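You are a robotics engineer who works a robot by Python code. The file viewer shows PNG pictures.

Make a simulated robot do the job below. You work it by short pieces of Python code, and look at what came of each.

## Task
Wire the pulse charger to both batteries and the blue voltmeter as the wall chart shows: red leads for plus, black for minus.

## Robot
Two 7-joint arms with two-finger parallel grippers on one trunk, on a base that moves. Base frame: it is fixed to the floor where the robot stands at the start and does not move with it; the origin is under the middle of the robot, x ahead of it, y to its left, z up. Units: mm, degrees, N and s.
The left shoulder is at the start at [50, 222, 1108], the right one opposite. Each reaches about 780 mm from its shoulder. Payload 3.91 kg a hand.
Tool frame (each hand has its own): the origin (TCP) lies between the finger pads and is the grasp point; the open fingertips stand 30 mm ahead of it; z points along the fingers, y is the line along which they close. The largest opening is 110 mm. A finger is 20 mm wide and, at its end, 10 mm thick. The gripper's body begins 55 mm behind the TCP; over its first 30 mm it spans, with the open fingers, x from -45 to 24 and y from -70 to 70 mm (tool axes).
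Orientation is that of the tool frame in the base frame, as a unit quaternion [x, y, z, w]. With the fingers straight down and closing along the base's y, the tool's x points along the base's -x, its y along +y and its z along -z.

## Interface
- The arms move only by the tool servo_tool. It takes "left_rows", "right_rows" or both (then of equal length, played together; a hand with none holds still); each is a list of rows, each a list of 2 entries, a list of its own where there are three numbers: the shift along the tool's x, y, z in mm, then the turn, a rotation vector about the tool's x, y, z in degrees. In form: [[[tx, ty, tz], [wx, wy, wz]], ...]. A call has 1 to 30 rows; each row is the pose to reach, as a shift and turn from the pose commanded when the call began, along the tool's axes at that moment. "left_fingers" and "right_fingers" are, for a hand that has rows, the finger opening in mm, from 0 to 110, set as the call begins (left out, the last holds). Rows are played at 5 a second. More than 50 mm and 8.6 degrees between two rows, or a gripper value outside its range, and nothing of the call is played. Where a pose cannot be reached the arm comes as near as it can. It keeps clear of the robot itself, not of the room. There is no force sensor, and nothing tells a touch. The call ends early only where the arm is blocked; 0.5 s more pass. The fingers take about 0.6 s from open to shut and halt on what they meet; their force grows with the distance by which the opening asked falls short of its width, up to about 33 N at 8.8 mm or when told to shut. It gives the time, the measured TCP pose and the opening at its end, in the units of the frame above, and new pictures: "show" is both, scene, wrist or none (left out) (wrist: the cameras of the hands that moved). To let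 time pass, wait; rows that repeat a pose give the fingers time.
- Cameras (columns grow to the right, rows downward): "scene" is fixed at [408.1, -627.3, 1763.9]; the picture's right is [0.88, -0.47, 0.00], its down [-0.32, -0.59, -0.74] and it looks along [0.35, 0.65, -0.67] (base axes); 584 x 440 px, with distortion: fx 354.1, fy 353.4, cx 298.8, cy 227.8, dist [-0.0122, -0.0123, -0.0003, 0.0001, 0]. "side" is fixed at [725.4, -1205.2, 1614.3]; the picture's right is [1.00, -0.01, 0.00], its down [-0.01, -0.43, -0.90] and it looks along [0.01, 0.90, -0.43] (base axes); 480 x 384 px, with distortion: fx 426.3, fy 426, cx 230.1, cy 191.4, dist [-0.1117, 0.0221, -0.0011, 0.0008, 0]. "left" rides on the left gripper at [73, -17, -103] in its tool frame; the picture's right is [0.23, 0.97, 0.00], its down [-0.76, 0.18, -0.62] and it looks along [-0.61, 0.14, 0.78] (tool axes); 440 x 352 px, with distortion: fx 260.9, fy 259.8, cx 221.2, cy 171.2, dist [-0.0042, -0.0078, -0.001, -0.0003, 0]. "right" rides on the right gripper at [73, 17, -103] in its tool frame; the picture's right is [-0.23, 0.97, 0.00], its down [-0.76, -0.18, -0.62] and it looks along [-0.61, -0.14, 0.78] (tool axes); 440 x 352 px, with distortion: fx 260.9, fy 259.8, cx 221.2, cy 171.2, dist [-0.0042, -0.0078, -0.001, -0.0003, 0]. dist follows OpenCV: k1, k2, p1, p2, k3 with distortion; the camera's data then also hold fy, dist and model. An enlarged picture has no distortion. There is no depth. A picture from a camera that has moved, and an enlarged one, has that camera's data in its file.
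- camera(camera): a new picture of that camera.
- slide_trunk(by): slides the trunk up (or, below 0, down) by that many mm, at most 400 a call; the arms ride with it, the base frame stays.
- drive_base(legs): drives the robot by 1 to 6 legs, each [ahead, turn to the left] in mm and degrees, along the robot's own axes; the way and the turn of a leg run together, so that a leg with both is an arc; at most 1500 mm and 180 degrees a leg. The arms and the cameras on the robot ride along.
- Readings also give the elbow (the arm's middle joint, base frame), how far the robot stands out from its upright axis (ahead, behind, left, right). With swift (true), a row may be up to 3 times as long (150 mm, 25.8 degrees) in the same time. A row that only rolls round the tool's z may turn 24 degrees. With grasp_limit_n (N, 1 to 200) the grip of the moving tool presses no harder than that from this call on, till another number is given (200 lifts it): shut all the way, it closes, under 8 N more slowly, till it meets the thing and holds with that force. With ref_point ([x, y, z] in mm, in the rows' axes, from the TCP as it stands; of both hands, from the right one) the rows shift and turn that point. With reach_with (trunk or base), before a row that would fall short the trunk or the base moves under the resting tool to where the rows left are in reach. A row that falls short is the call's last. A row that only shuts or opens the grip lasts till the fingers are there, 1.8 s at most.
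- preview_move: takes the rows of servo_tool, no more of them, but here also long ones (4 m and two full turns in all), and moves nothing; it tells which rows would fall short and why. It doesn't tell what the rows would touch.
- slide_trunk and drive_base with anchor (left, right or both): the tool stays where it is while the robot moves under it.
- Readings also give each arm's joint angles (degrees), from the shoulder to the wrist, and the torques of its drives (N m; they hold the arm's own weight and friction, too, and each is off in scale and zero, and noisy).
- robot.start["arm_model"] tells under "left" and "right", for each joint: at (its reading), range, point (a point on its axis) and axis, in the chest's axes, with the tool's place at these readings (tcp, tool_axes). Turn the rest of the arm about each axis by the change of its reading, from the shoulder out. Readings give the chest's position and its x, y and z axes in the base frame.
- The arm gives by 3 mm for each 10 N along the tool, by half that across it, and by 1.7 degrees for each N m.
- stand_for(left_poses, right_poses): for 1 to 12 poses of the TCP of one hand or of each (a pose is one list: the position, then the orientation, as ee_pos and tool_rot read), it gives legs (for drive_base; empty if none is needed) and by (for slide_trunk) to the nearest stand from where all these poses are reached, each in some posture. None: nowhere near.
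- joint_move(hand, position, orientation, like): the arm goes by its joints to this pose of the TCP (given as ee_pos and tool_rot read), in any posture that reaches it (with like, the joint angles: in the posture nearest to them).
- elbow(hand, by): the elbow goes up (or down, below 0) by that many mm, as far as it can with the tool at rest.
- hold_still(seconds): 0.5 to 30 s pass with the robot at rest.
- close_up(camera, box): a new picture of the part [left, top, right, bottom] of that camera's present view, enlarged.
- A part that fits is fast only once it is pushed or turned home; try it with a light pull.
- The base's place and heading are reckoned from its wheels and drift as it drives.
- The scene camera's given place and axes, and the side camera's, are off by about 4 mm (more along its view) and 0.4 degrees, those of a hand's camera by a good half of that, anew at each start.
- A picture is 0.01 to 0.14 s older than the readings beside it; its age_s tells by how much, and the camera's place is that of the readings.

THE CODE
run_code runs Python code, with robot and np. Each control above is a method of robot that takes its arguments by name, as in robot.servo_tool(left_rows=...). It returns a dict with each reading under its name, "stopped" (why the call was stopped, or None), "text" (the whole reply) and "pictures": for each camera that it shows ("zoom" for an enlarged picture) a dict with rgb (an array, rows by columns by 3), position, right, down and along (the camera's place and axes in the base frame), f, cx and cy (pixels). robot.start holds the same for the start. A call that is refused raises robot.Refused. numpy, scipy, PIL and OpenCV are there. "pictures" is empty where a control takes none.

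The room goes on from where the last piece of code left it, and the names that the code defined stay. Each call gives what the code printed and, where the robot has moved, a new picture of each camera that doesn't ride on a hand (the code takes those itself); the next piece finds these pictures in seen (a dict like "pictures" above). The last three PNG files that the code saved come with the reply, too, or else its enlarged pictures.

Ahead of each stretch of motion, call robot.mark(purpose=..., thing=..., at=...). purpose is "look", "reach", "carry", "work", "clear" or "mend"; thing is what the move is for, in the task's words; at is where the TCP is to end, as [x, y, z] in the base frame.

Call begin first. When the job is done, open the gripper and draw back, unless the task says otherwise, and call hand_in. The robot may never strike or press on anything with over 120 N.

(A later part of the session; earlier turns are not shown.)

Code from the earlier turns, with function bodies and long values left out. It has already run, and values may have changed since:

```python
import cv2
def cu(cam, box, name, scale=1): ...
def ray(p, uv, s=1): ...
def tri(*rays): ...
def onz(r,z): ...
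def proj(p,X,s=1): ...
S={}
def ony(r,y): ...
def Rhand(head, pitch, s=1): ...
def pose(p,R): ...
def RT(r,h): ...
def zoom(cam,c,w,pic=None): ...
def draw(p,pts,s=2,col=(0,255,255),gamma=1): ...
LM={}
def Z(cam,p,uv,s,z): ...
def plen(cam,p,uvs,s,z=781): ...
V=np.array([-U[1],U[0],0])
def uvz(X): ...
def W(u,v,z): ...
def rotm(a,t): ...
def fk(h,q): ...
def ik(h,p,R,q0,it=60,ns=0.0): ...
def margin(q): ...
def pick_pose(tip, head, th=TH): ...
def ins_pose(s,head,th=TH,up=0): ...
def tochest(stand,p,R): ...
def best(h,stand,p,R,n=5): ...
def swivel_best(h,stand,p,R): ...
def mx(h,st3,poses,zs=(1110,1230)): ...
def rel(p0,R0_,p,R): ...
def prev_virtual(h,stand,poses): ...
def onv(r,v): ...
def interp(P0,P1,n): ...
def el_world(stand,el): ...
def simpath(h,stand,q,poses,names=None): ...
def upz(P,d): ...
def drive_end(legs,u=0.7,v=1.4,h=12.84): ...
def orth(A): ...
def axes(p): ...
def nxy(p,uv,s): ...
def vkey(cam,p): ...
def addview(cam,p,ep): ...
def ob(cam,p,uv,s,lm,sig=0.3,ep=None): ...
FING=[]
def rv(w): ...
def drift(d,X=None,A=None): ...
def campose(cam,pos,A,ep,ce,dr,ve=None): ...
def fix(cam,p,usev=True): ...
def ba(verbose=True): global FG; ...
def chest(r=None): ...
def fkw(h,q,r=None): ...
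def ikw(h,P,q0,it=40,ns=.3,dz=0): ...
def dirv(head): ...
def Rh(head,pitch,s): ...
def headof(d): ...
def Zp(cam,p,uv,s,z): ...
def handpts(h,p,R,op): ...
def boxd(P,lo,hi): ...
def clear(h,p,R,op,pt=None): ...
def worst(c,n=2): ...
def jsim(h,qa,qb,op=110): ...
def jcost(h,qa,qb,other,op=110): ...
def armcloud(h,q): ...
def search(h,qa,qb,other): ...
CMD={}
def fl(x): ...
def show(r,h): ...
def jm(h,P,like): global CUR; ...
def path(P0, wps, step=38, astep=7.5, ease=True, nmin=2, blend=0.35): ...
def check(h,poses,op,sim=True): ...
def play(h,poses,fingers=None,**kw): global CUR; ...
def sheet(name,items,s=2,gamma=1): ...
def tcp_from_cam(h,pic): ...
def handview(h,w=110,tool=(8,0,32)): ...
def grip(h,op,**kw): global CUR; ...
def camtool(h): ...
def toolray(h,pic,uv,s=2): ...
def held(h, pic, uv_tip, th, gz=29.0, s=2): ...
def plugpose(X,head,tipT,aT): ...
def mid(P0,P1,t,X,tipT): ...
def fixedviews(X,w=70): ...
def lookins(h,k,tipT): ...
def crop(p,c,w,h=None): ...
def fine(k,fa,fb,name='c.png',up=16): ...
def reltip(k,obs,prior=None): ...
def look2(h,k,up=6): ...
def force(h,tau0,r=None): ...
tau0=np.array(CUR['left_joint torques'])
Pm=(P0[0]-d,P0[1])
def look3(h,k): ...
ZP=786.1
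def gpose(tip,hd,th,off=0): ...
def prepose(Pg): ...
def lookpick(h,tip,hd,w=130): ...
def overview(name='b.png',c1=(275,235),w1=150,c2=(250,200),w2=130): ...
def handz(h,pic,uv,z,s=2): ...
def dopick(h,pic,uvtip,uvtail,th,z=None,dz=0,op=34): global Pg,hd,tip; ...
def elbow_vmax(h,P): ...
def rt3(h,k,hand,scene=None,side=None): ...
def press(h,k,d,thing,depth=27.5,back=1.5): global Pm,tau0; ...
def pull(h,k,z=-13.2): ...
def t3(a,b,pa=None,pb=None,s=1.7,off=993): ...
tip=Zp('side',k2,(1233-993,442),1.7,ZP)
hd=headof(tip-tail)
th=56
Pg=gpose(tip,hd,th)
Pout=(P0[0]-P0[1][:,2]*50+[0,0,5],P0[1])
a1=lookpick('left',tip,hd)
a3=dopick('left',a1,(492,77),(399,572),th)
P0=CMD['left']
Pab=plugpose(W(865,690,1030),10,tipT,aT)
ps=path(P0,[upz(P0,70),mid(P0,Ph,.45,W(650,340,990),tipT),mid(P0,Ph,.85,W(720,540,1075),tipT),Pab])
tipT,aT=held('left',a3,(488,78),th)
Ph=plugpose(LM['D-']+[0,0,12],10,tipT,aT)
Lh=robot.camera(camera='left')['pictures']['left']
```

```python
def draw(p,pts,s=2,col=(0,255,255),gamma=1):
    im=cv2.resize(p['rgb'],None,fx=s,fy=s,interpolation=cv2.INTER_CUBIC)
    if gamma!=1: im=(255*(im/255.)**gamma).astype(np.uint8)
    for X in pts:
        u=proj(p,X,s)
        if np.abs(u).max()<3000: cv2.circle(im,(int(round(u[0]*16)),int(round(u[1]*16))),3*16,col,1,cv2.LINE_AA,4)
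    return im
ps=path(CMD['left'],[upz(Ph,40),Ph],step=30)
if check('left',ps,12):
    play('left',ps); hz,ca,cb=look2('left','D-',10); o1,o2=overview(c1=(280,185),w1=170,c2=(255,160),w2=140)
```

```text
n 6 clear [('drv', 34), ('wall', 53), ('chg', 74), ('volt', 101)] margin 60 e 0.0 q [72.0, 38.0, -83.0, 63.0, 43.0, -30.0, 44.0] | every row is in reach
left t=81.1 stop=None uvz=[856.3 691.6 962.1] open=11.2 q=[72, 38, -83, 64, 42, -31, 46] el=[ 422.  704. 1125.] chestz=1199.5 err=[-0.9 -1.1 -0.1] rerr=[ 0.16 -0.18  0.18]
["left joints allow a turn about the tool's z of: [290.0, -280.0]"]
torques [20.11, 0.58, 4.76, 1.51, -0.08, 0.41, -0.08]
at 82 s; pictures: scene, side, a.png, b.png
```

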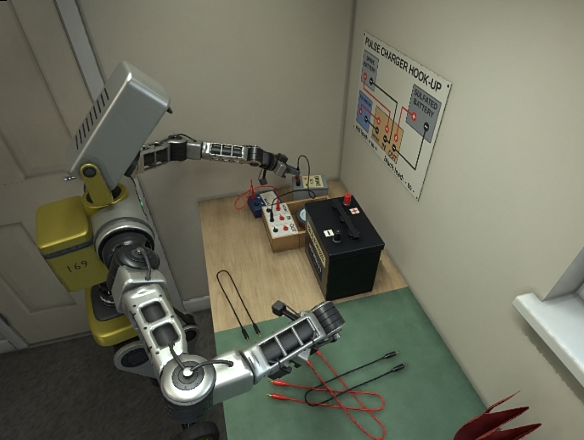

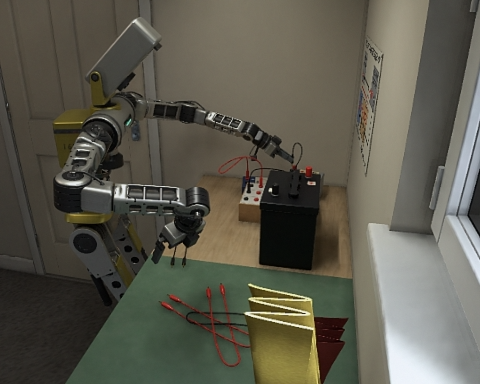

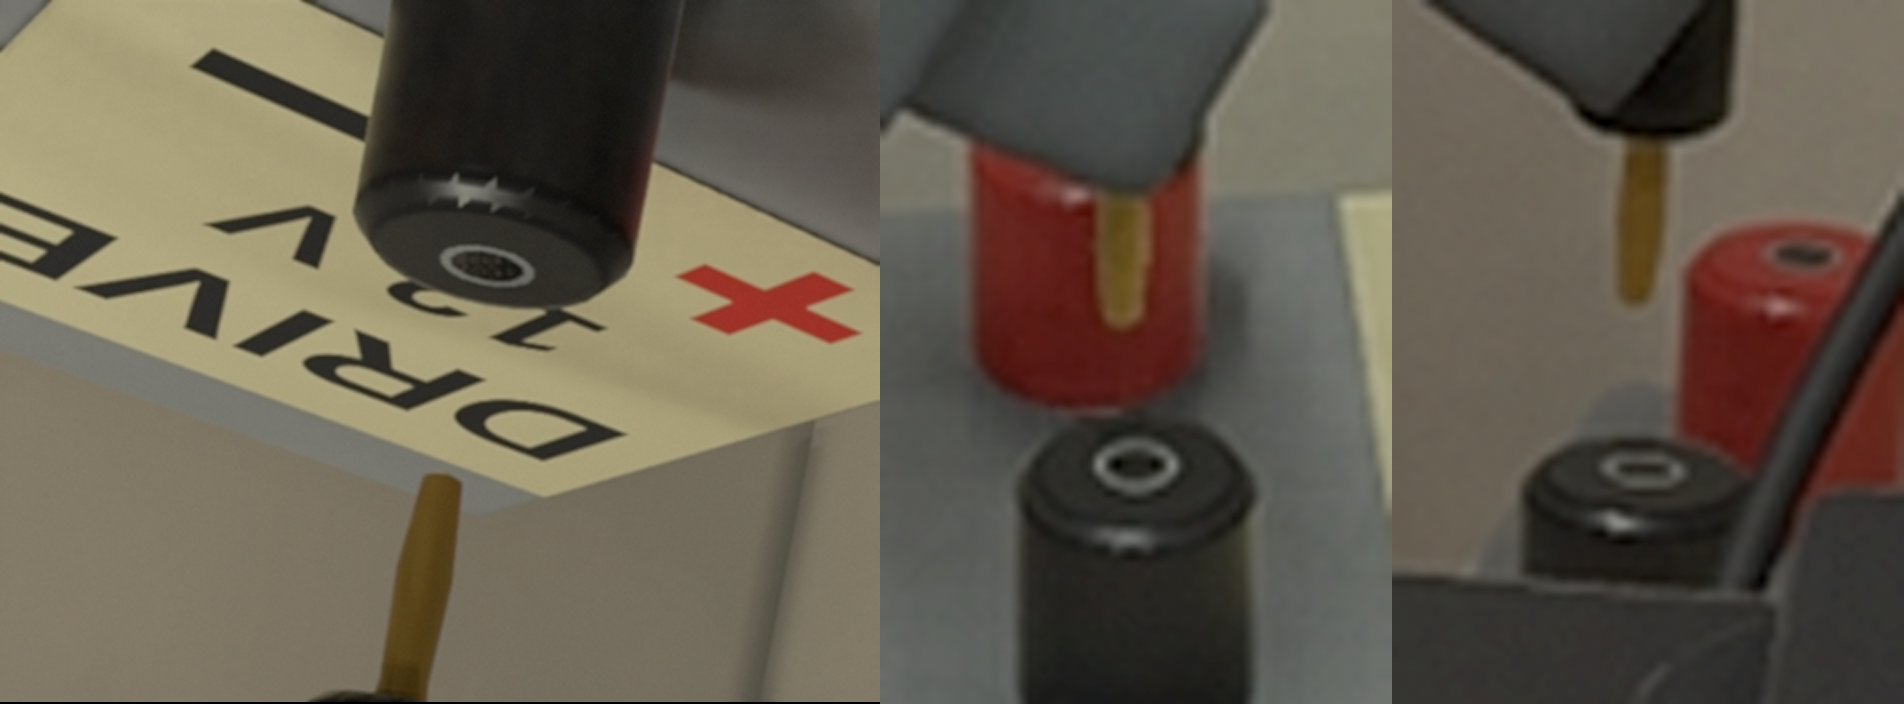

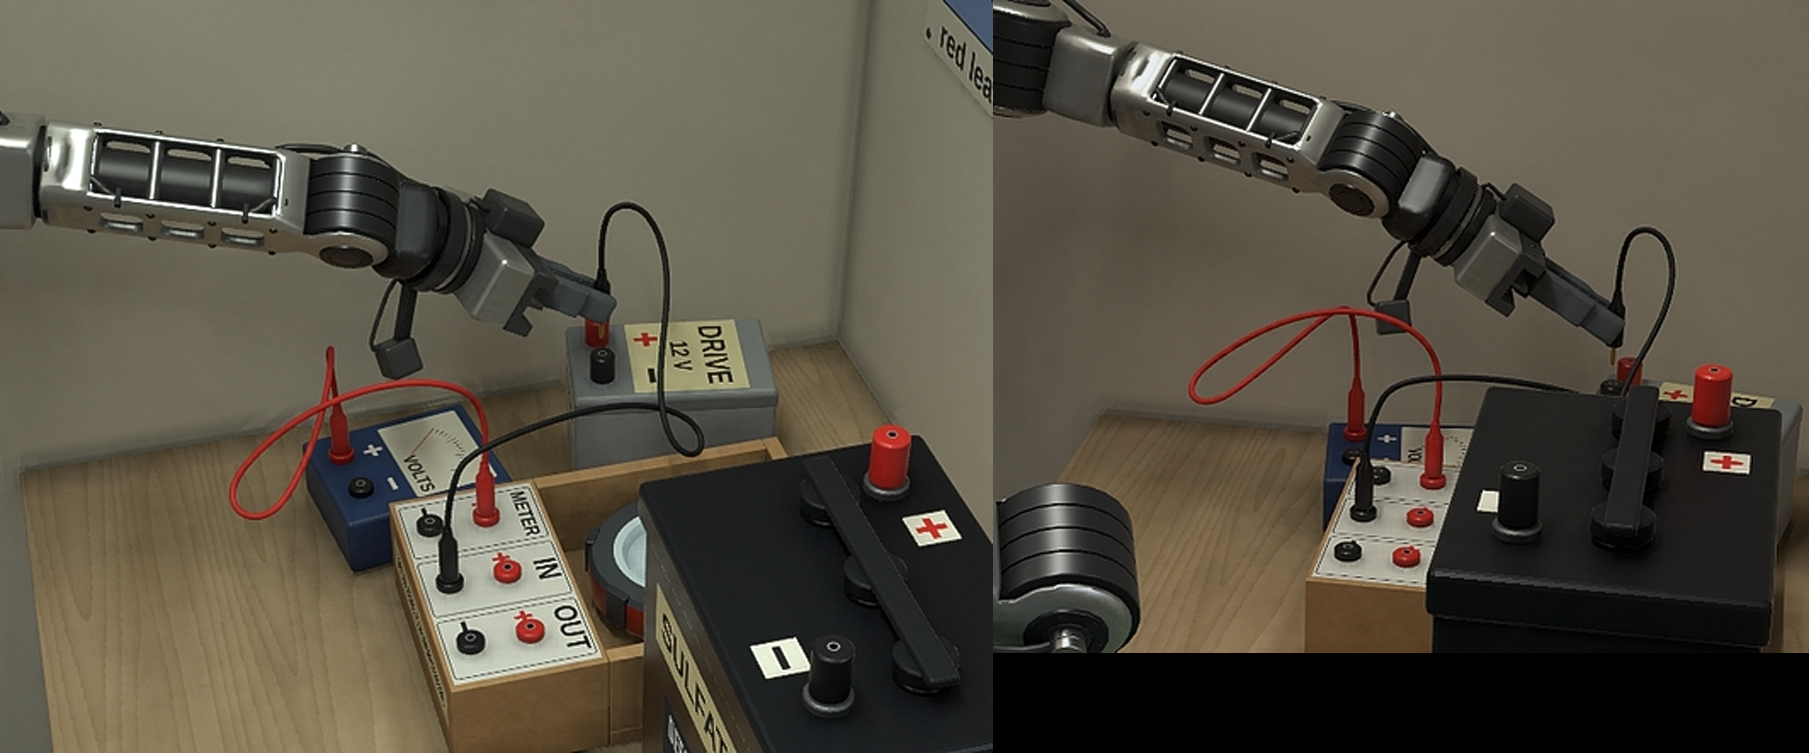

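```python
zD=zoom('left',proj(fix('left',robot.camera(camera='left')['pictures']['left']),LM['D+']),74); sheet('c.png',[('left',zD,[LM['D+']])])
d=rt3('left','D-',((441,478),(487,265)),((1121,321),(1136,464)),((1635,299),(1643,469)))
if np.linalg.norm(d[:2])<2.8:
    press('left','D-',d,'black plug into drive battery minus'); hz=look3('left','D-')
```

```text
by kinematics [ 0.  0. 12.] tipT now [24.68 -0.09 45.64]
tip-socket uvz [-1.42 -0.79 14.41] res [0.07, 0.26, 0.21]
left t=84.2 stop=None uvz=[857.5 693.7 933.8] open=11.2 q=[68, 36, -82, 59, 38, -26, 47] el=[ 421.  698. 1107.] chestz=1199.8 err=[ 0.3  0.4 13.5] rerr=[ 0.19 -1.37  0.07]
["left joints allow a turn about the tool's z of: [300.0, -280.0]"]
F [-4.82  0.27 17.8 ]
at 84 s; pictures: scene, side, c.png, a.png
```

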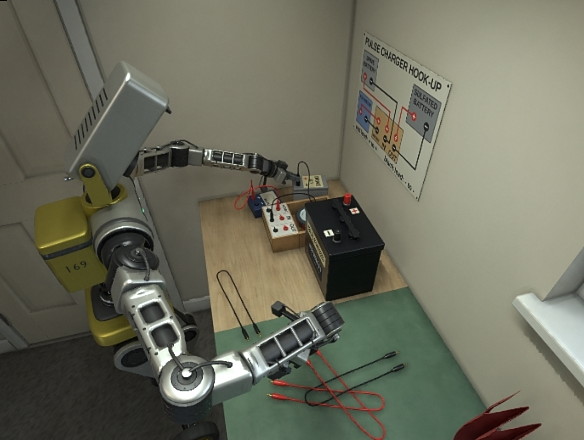

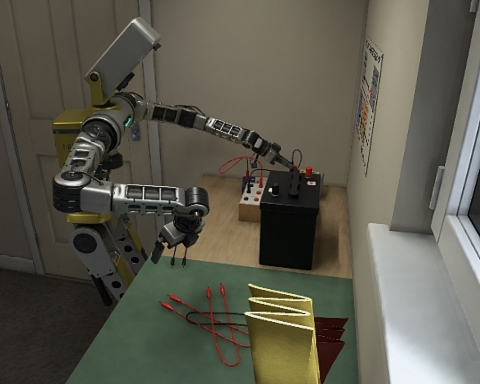

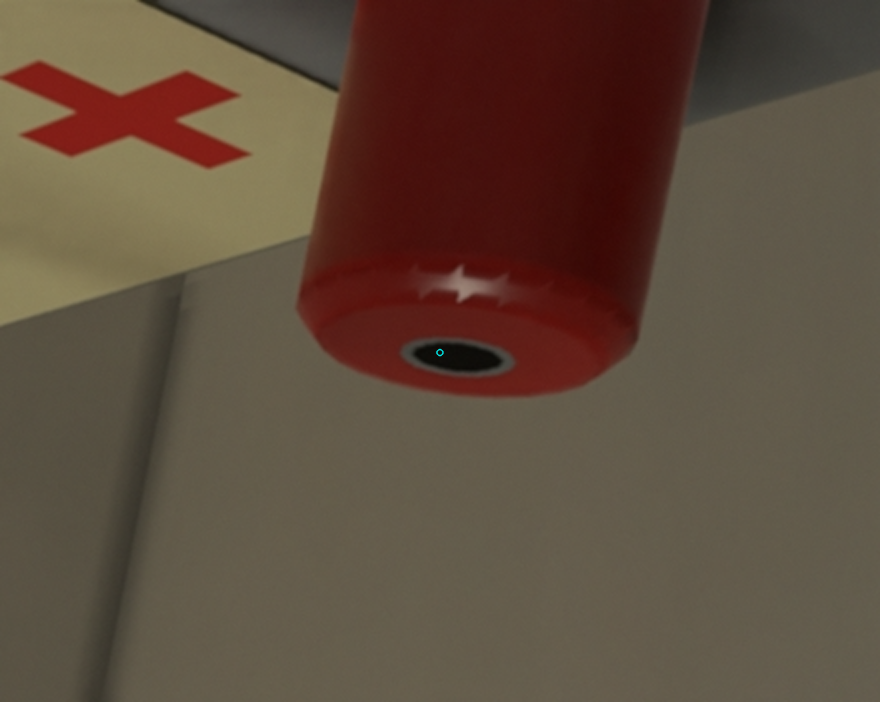

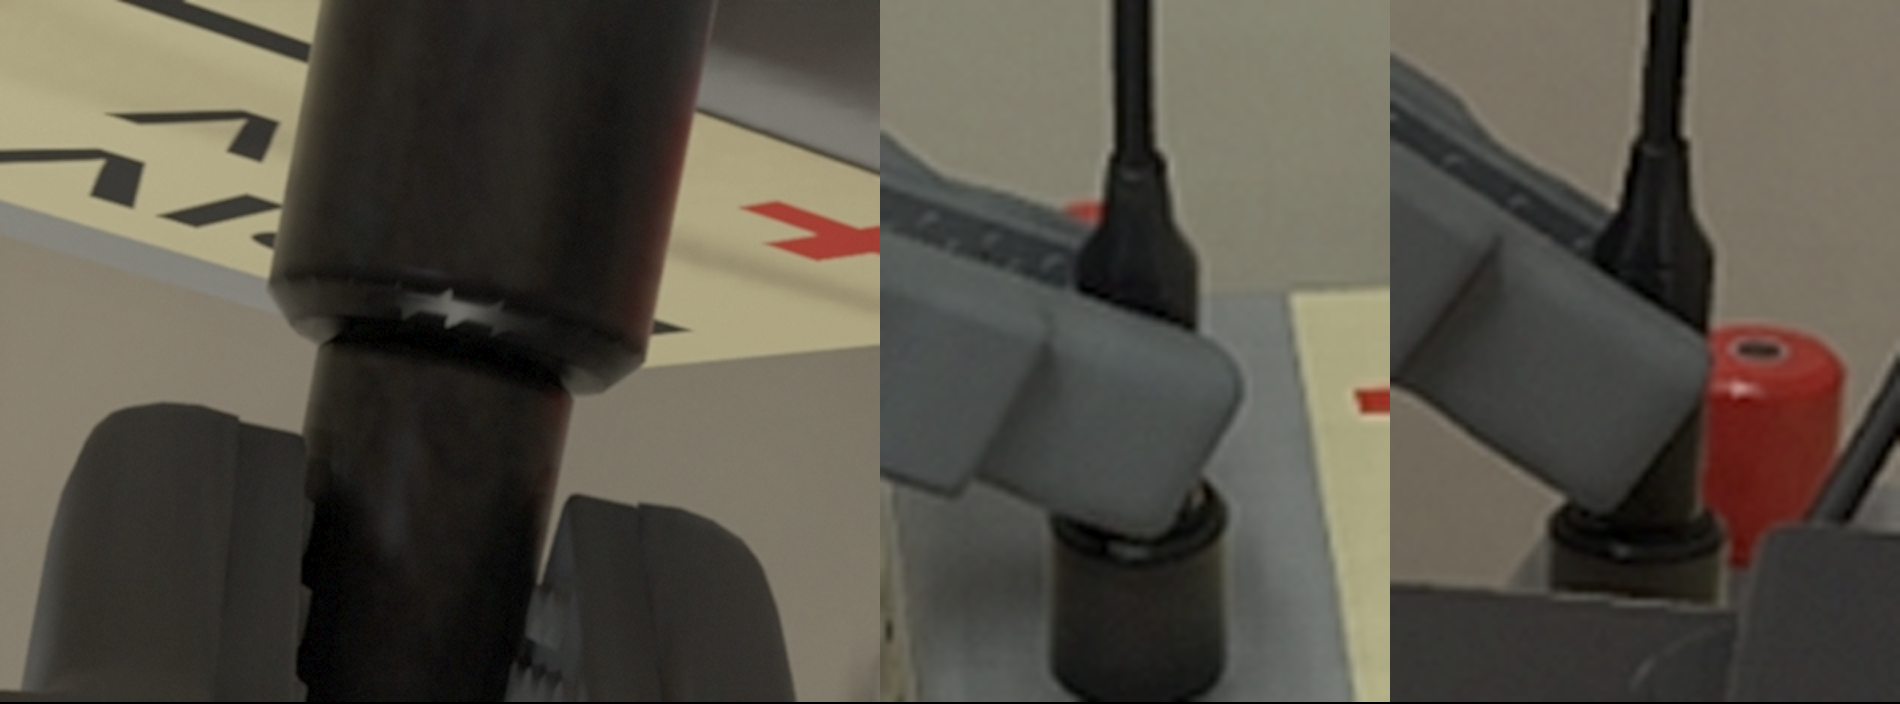

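```python
ob('left',zD,(457,357),2,'D+',.2)
P0=CMD['left']; play('left',[upz(P0,-2),upz(P0,-3.5)]); print('F',force('left',tau0))
hzA=handview('left',74,tool=tuple(tipT-aT*15))
hz=pull('left','D-',-12.5)
sheet('b.png',[('left',hzA,[]),('left',hz,[])],gamma=.5)
so=ba()
```

```text
left t=84.7 stop=None uvz=[857.6 693.8 933.4] open=11.1 q=[67, 36, -81, 59, 37, -26, 47] el=[ 425.  691. 1103.] chestz=1200.2 err=[ 0.4  0.6 16.6] rerr=[ 0.29 -1.62  0.22]
["left joints allow a turn about the tool's z of: [300.0, -280.0]"]
F [-7.62 -0.22 24.19]
left t=85.6 stop=None uvz=[858.7 693.4 932.4] open=11.1 q=[70, 36, -84, 59, 41, -27, 47] el=[ 427.  692. 1115.] chestz=1199.5 err=[ 0.1 -0.2 -2.9] rerr=[0.05 0.32 0.18]
["left joints allow a turn about the tool's z of: [300.0, -280.0]"]
F [-1.15  0.07 -3.51]
rms 0.35 bad []
{'scene': array([ 3.32, -0.74, -4.41,  0.28,  0.39,  0.04]), 'side': array([-0.55,  0.49,  2.68, -0.08,  0.18, -0.13]), 'left': array([-0.22,  0.6 , -1.76, -0.03,  0.  , -0.04]), 'right': array([-1.65, -1.47,  0.45, -0.09,  0.1 ,  0.17])} {0: array([0.78, 6.49, 0.37])} [-0.23  0.01]
at 86 s; pictures: scene, side, a.png, b.png
```

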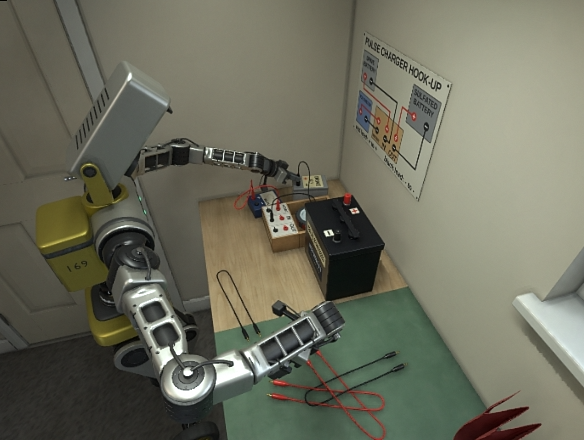

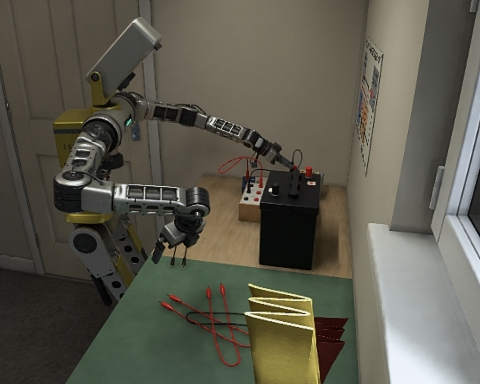

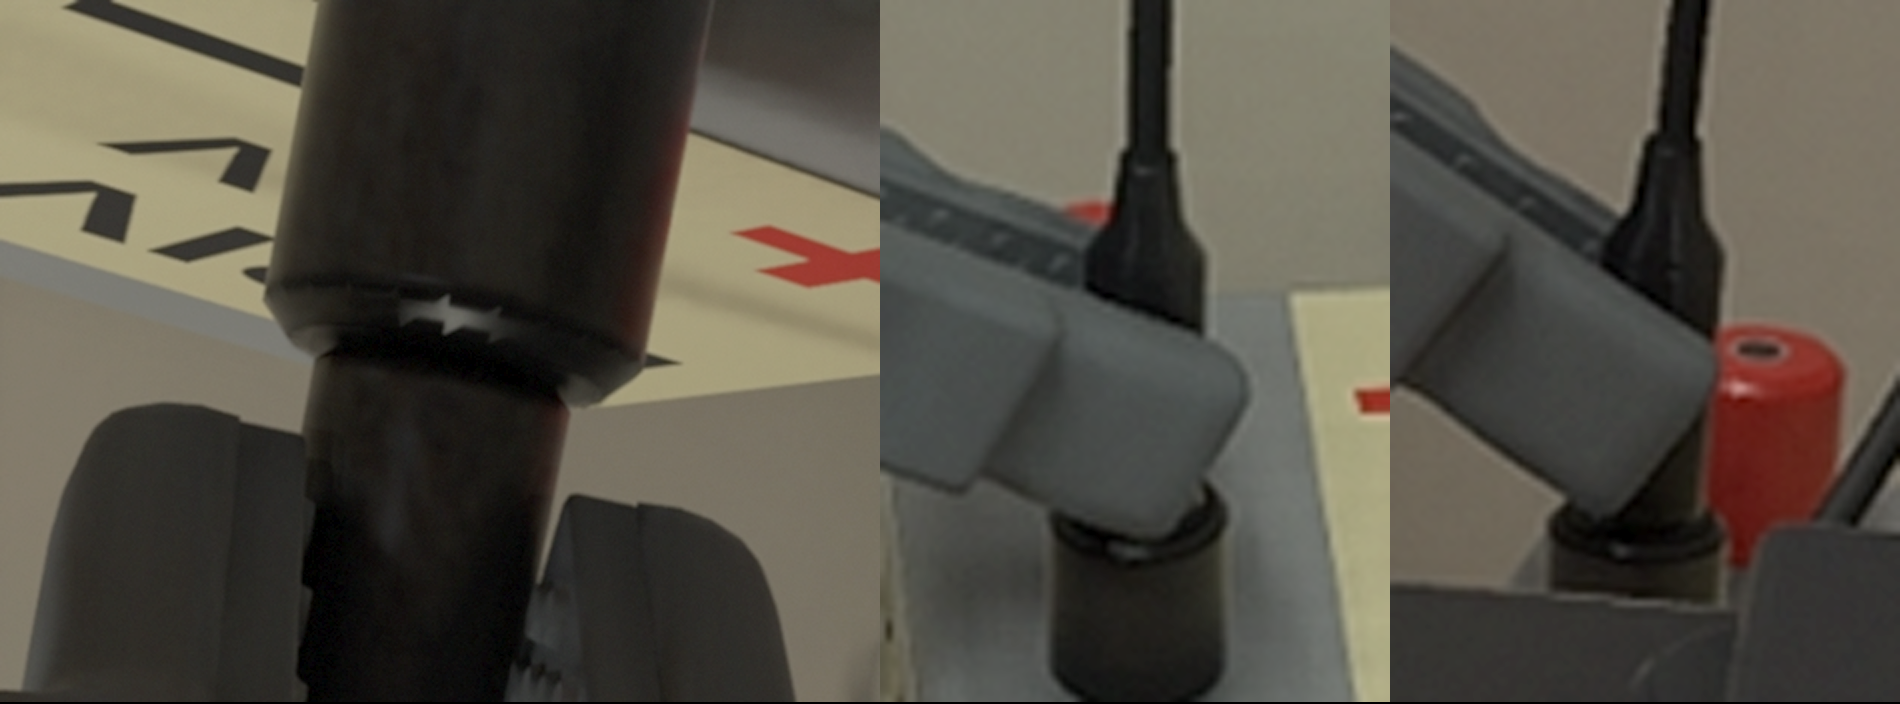

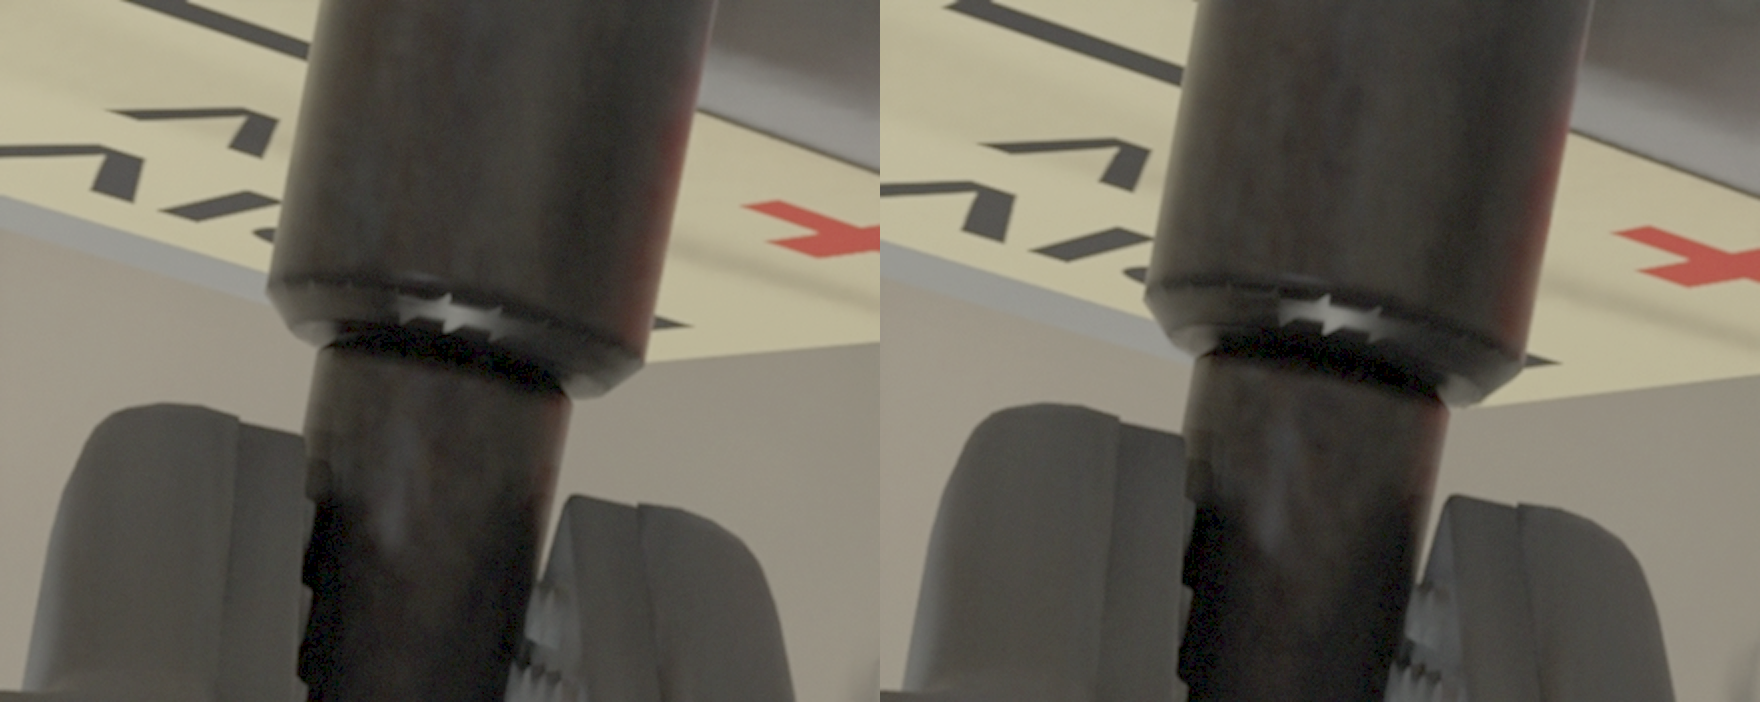

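```python
P0=(Pm[0]+[0,0,-15],Pm[1]); hv=dirv(10)
Pwait=(P0[0]-hv*150+[0,0,190],P0[1])
ps=path(P0,[(P0[0]-hv*24+[0,0,16],P0[1]),(P0[0]-hv*45+[0,0,100],P0[1]),Pwait]); ok=check('left',ps,34)
print(max(elbow_vmax('left',P) for P in ps))
Pwait=(P0[0]-hv*130-V*40+[0,0,190],P0[1])
ps=path(P0,[(P0[0]-hv*24+[0,0,16],P0[1]),(P0[0]-hv*45+[0,0,100],P0[1]),Pwait]); ok=check('left',ps,34)
print(max(elbow_vmax('left',P) for P in ps))
if ok and max(elbow_vmax('left',P) for P in ps)<755:
    robot.mark(purpose='clear',thing='black plug in drive battery minus',at=fl(Pwait[0]))
    play('left',[P0,P0],34); play('left',ps)
    o1,o2=overview(c1=(280,205),w1=150,c2=(255,175),w2=130)
th=56; tip=LM['R3a'].copy(); tip[2]=ZP; hd=155.7; Pg=gpose(tip,hd,th); Ppre=prepose(Pg)
ps=path(CMD['right'],[Ppre]); check('right',ps+[Pg],34)
```

```text
n 9 clear [('wall', 2), ('drv', 15), ('chg', 56), ('volt', 82)] margin 31 e 0.0 q [82.0, 67.0, -75.0, 112.0, 50.0, -58.0, 51.0] | every row is in reach
773.0991937569869
n 8 clear [('wall', 13), ('drv', 17), ('chg', 58), ('volt', 84)] margin 32 e 0.0 q [83.0, 59.0, -76.0, 112.0, 46.0, -62.0, 56.0] | every row is in reach
762.8534065011246
n 6 clear [('table', 0), ('bat', 210), ('S-', 262), ('back', 332)] margin 17 e 0.0 q [48.0, 71.0, -80.0, 77.0, 107.0, -83.0, 37.0] | every row is in reach
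at 86 s; pictures: scene, side
```

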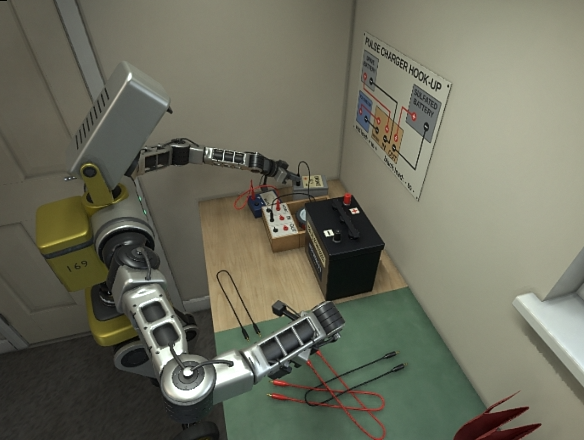

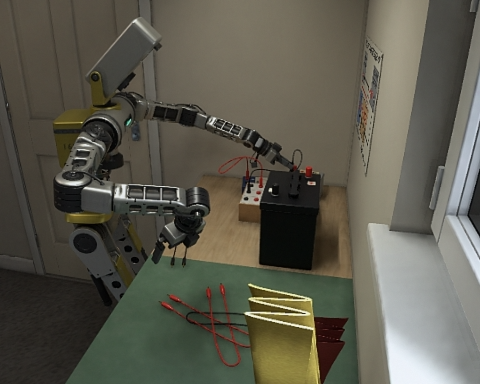

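```python
Pwait=(W(785,625,1135),P0[1])
psl=path(P0,[(P0[0]-hv*24+[0,0,16],P0[1]),(P0[0]-hv*38+[0,0,110],P0[1]),Pwait]); ok=check('left',psl,34)
em=max(elbow_vmax('left',P) for P in psl); print(em)
if ok and em<752:
    robot.mark(purpose='clear',thing='black plug in drive battery minus',at=fl(Pwait[0]))
    play('left',[P0,P0],34); play('left',psl)
    robot.mark(purpose='reach',thing='second red lead',at=fl(Pg[0]))
    play('right',ps,34)
    o1,o2=overview(c1=(280,205),w1=150,c2=(255,175),w2=130)
    a1=lookpick('right',tip,hd)
```

```text
n 8 clear [('drv', 16), ('wall', 34), ('chg', 57), ('volt', 84)] margin 45 e 0.0 q [86.0, 50.0, -77.0, 98.0, 48.0, -61.0, 52.0] | every row is in reach
742.1524059892457
left t=86.2 stop=None uvz=[858.9 693.6 932.9] open=34.2 q=[70, 36, -84, 59, 40, -27, 47] el=[ 427.  692. 1115.] chestz=1199.8 err=[0.3 0.1 0.1] rerr=[-0.11 -0.13  0.17]
["left joints allow a turn about the tool's z of: [300.0, -280.0]"]
left t=88.2 stop=None uvz=[ 784.   624.9 1134.9] open=34.2 q=[86, 50, -77, 98, 47, -61, 52] el=[ 383.  738. 1189.] chestz=1202.1 err=[-1.  -0.1 -0.1] rerr=[ 0.   -0.21  0.23]
["left joints allow a turn about the tool's z of: [250.0, -190.0]"]
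right t=89.6 stop=None uvz=[640.1 -91.5 860. ] open=33.9 q=[50, 74, -75, 80, 106, -91, 39] el=[ 484. -206. 1145.] chestz=1202.1 err=[-0.9 -0.6 -0.9] rerr=[-0.11 -0.02  0.11]
["right joints allow a turn about the tool's z of: [130.0, -210.0]"]
at 90 s; pictures: scene, side, b.png, a.png
```

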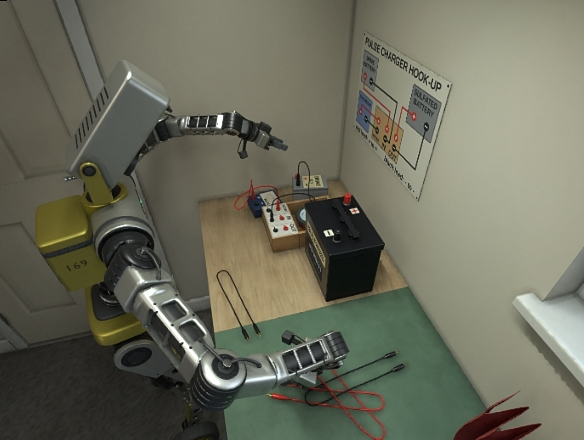

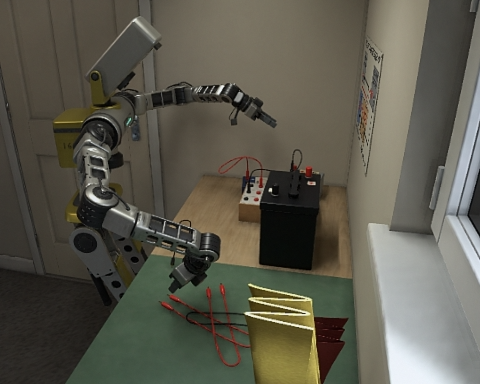

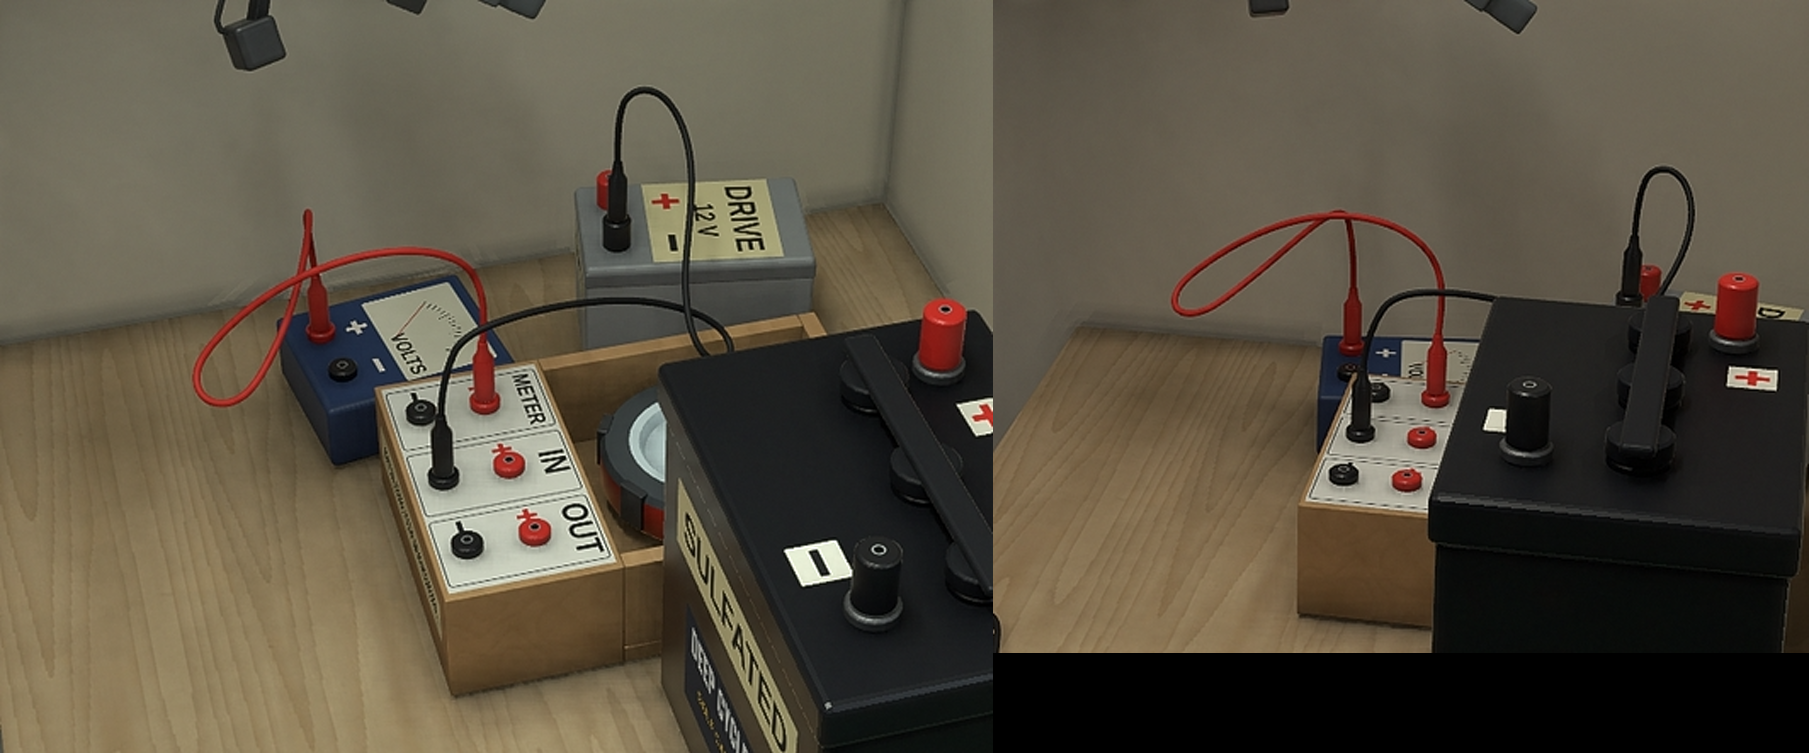

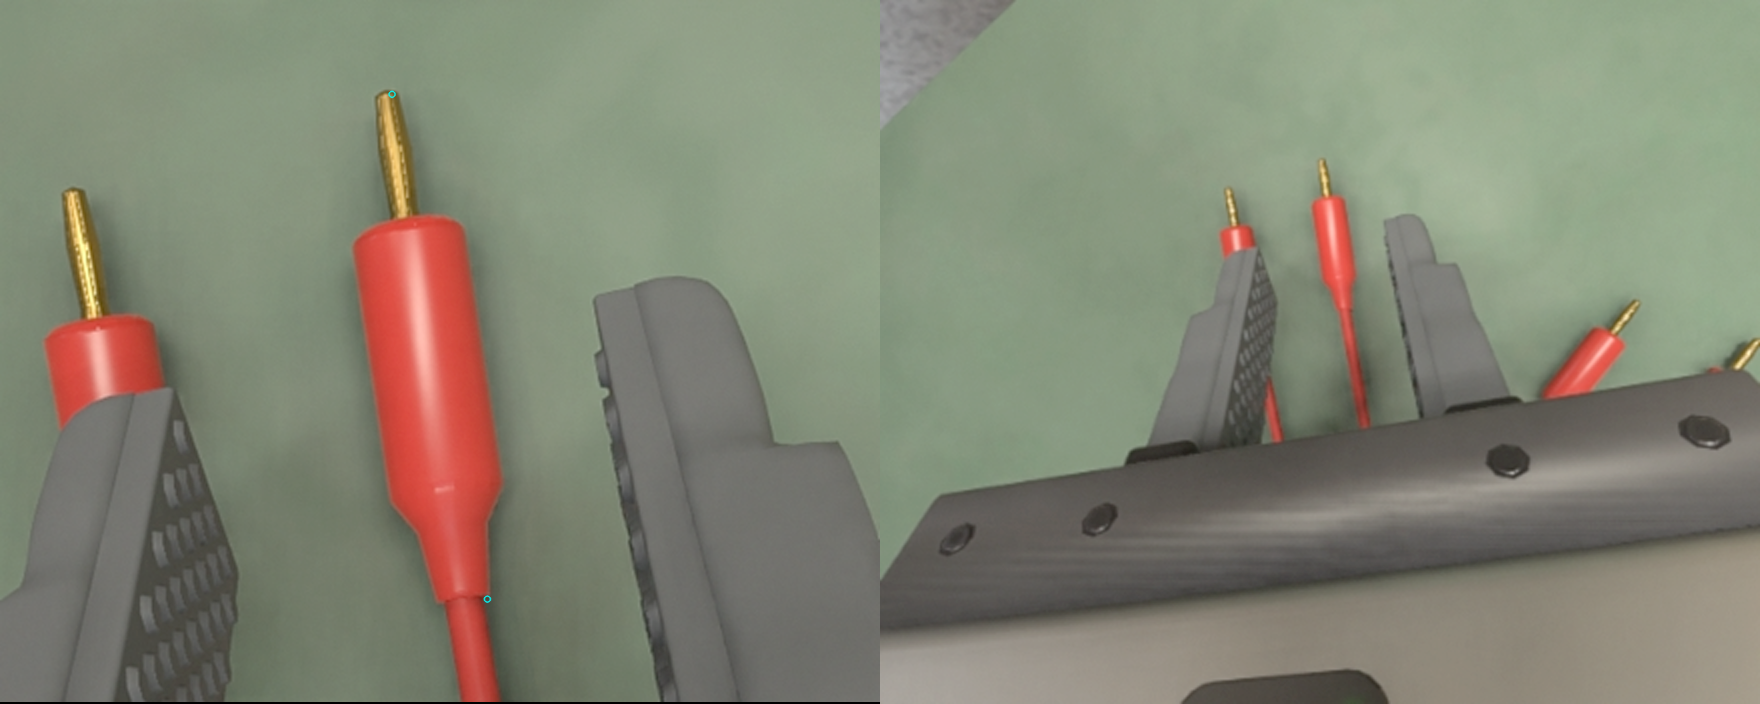

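```python
FING.append(('right',nxy(a1,(172,388),2),np.array([9.7,-17.95,29.7])));FING.append(('right',nxy(a1,(595,297),2),np.array([9.7,17.95,29.7])))
ob('right',a1,(387,93),2,'R3a',.4); ob('right',a1,(73,190),2,'R3b',.4)
so=ba(); print(uvz(LM['R3a']),uvz(LM['R3b']))
a3=dopick('right',a1,(387,93),(464,599),th)
```

```text
rms 0.35 bad []
{'scene': array([ 3.31, -0.81, -4.7 ,  0.28,  0.4 ,  0.04]), 'side': array([-0.51,  0.44,  2.31, -0.09,  0.18, -0.13]), 'left': array([-0.22,  0.63, -1.94, -0.03, -0.  , -0.04]), 'right': array([-1.63, -1.5 ,  0.29, -0.09,  0.09,  0.17])} {0: array([0.6 , 6.41, 0.36])} [-0.15  0.04]
[585.43 -66.14 786.03] [ 572.68 -101.29  787.33]
tip [587.07 -66.39 786.1 ] hd 153.6 len 57.4
n 5 clear [('table', 0), ('bat', 211), ('S-', 263), ('back', 335)] margin 25 e 0.0 q [45.0, 71.0, -78.0, 76.0, 107.0, -83.0, 37.0] | every row is in reach
right t=90.9 stop=None uvz=[628.2 -87.2 810.9] open=33.9 q=[44, 71, -76, 76, 106, -84, 38] el=[ 488. -194. 1123.] chestz=1202.1 err=[-0.7  0.   1.3] rerr=[-0.13 -0.04  0.1 ]
["right joints allow a turn about the tool's z of: [130.0, -210.0]"]
right t=91.7 stop=None uvz=[628.5 -87.4 810.9] open=11.1 q=[44, 71, -76, 76, 106, -84, 38] el=[ 488. -196. 1125.] chestz=1202.1 err=[-0.4 -0.2  1.3] rerr=[-0.02 -0.05  0.06]
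["right joints allow a turn about the tool's z of: [130.0, -210.0]"]
at 92 s; pictures: scene, side, a.png
```

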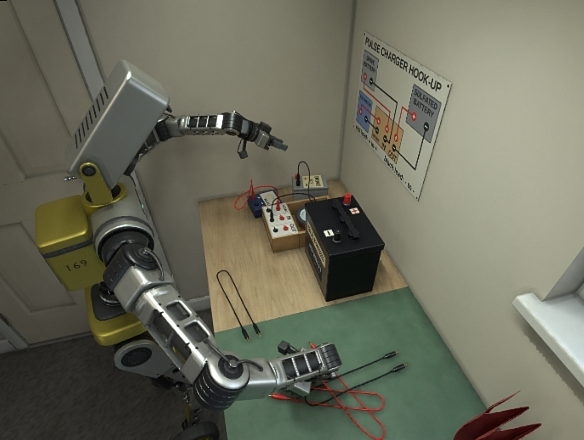

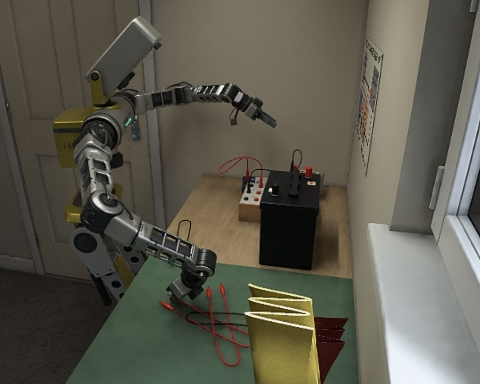

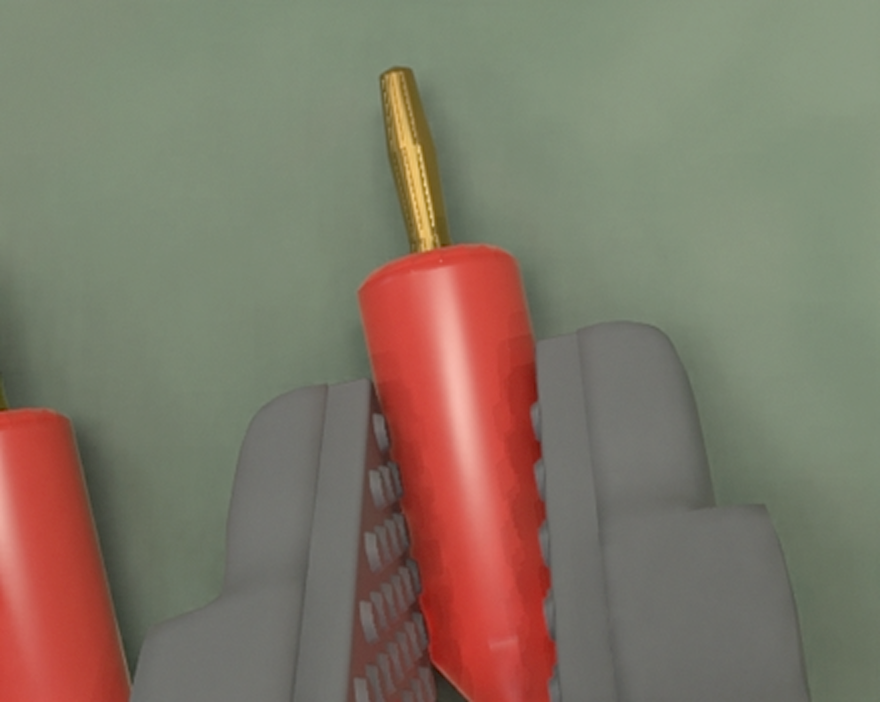

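```python
tipT,aT=held('right',a3,(396,71),th); print(tipT)
P0=CMD['right']
for hh in (55,65,72):
    Ph=plugpose(LM['I+']+[0,0,12],hh,tipT,aT); q,e,pt=ikw('right',upz(Ph,-27),[60,10,-90,80,30,-50,50]); print(hh,q.round(),round(e,1),uvz(pt[3]).round(),uvz(pt[5]).round(),worst(clear('right',*upz(Ph,-27),12,pt),3))
Ph=plugpose(LM['I+']+[0,0,12],65,tipT,aT)
P1=(P0[0]+dirv(hd)*25+[0,0,18],P0[1]); P2=mid(P0,Ph,.0,W(480,5,812),tipT)
ps=path(P0,[P1,P2],step=22)
robot.mark(purpose='carry',thing='second red lead to IN plus',at=fl(Ph[0]))
if check('right',ps,12): play('right',ps)
def matview(c1=(325,375),w1=190,c2=(215,315),w2=150):
    return overview('b.png',c1,w1,c2,w2)
o1,o2=matview()
```

```text
[26.31 -0.55 46.74]
55 [ 59.   7. -83.  74.  23. -36.  45.] 0.0 [ 593.   94. 1049.] [ 661.  371. 1009.] [('chg', 7), ('bat', 42), ('table', 98)]
65 [ 63.  10. -86.  70.  43. -26.  26.] 0.0 [ 604.   86. 1067.] [ 689.  355. 1009.] [('chg', 7), ('bat', 29), ('table', 98)]
72 [ 66.  10. -91.  67.  67. -21.   3.] 0.0 [ 611.   86. 1082.] [ 709.  347. 1009.] [('chg', 7), ('bat', 19), ('table', 98)]
n 8 clear [('table', 6), ('bat', 215), ('S-', 267), ('back', 354)] margin 31 e 0.0 q [38.0, 83.0, -78.0, 111.0, 103.0, -70.0, 58.0] | every row is in reach
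right t=93.7 stop=None uvz=[523.2 -16.2 835.6] open=11.1 q=[38, 83, -78, 111, 102, -70, 58] el=[ 450. -224. 1160.] chestz=1202.1 err=[ 0.  -0.4 -0.4] rerr=[-0.15 -0.18  0.12]
["right joints allow a turn about the tool's z of: [110.0, -230.0]"]
at 94 s; pictures: scene, side, b.png
```

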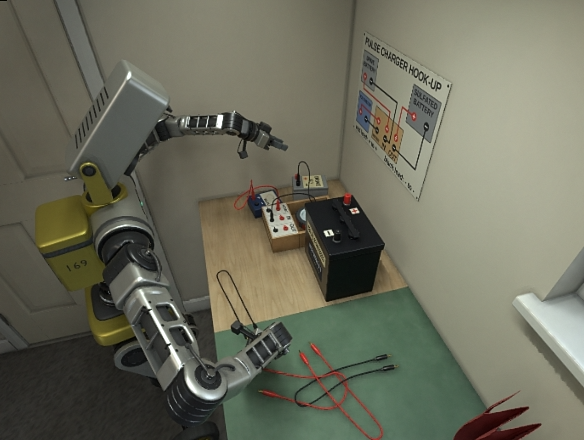

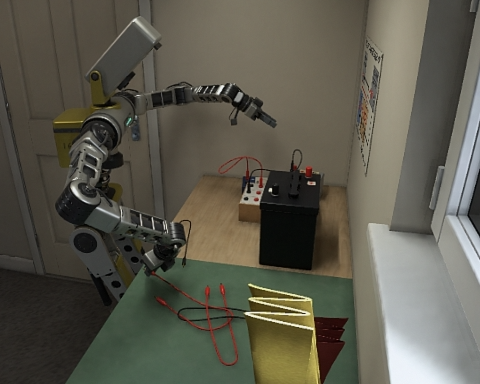

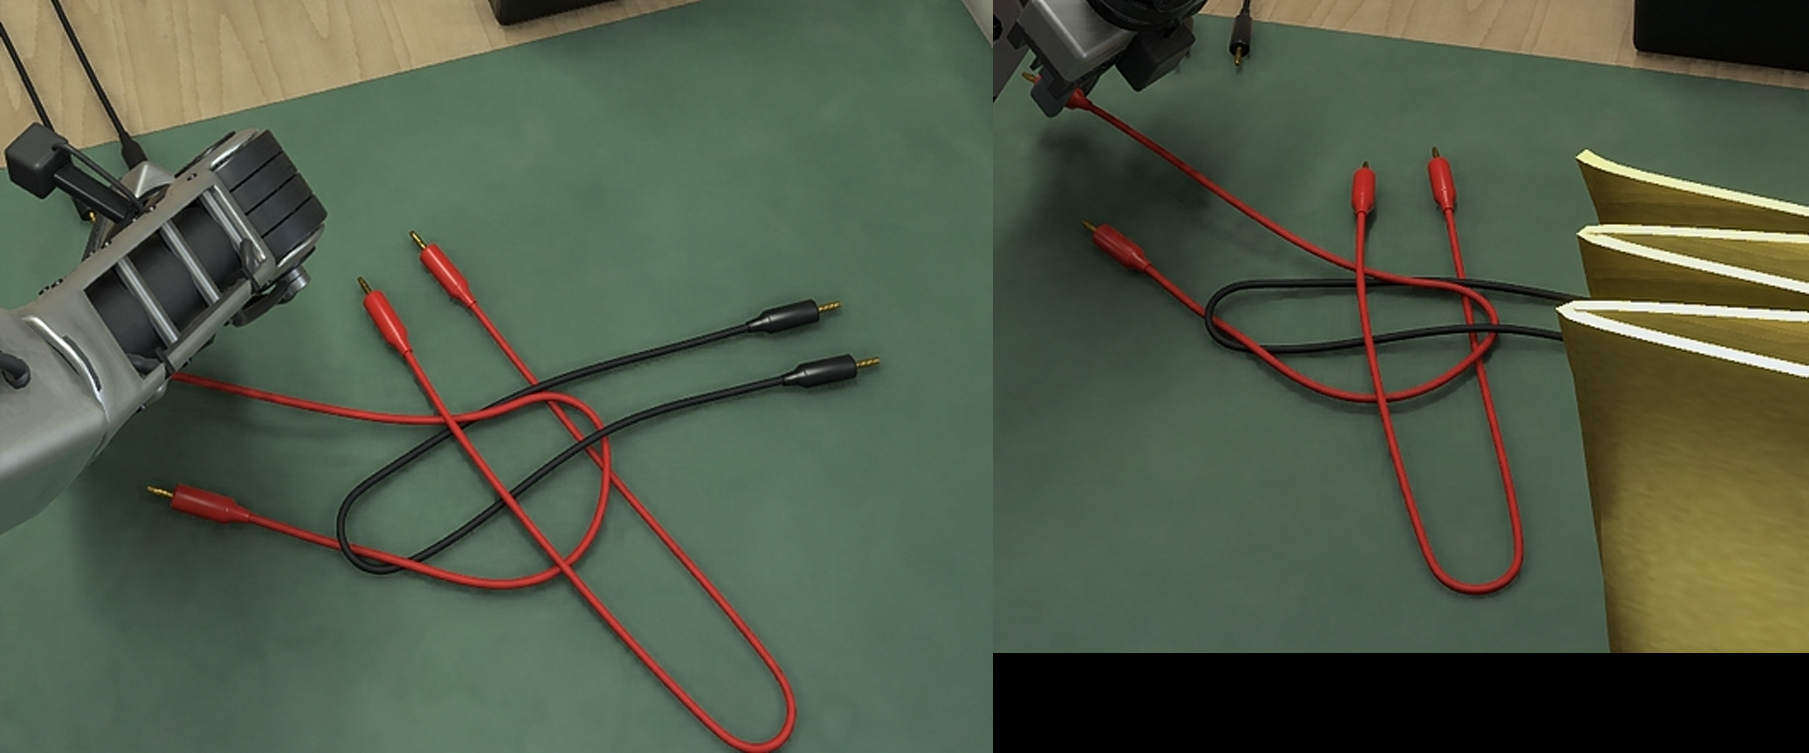

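```python
P2=CMD['right']
ps=path(P2,[mid(P2,Ph,.15,W(560,90,830),tipT),mid(P2,Ph,.45,W(660,230,840),tipT)],step=26)
if check('right',ps,12): play('right',ps)
o1,o2=matview((305,350),190,(215,295),150)
```

```text
n 13 clear [('table', 29), ('bat', 88), ('S-', 116), ('chg', 173)] margin 31 e 0.0 q [55.0, 48.0, -73.0, 107.0, 72.0, -68.0, 55.0] | every row is in reach
right t=97.6 stop=None uvz=[684.4 219.5 885.8] open=11.1 q=[57, 48, -74, 107, 73, -68, 56] el=[ 564. -109. 1088.] chestz=1199.4 err=[-0.2 -0.2 -0.7] rerr=[-0.22  0.2  -0.01]
["right joints allow a turn about the tool's z of: [120.0, -230.0]"]
at 98 s; pictures: scene, side, b.png
```

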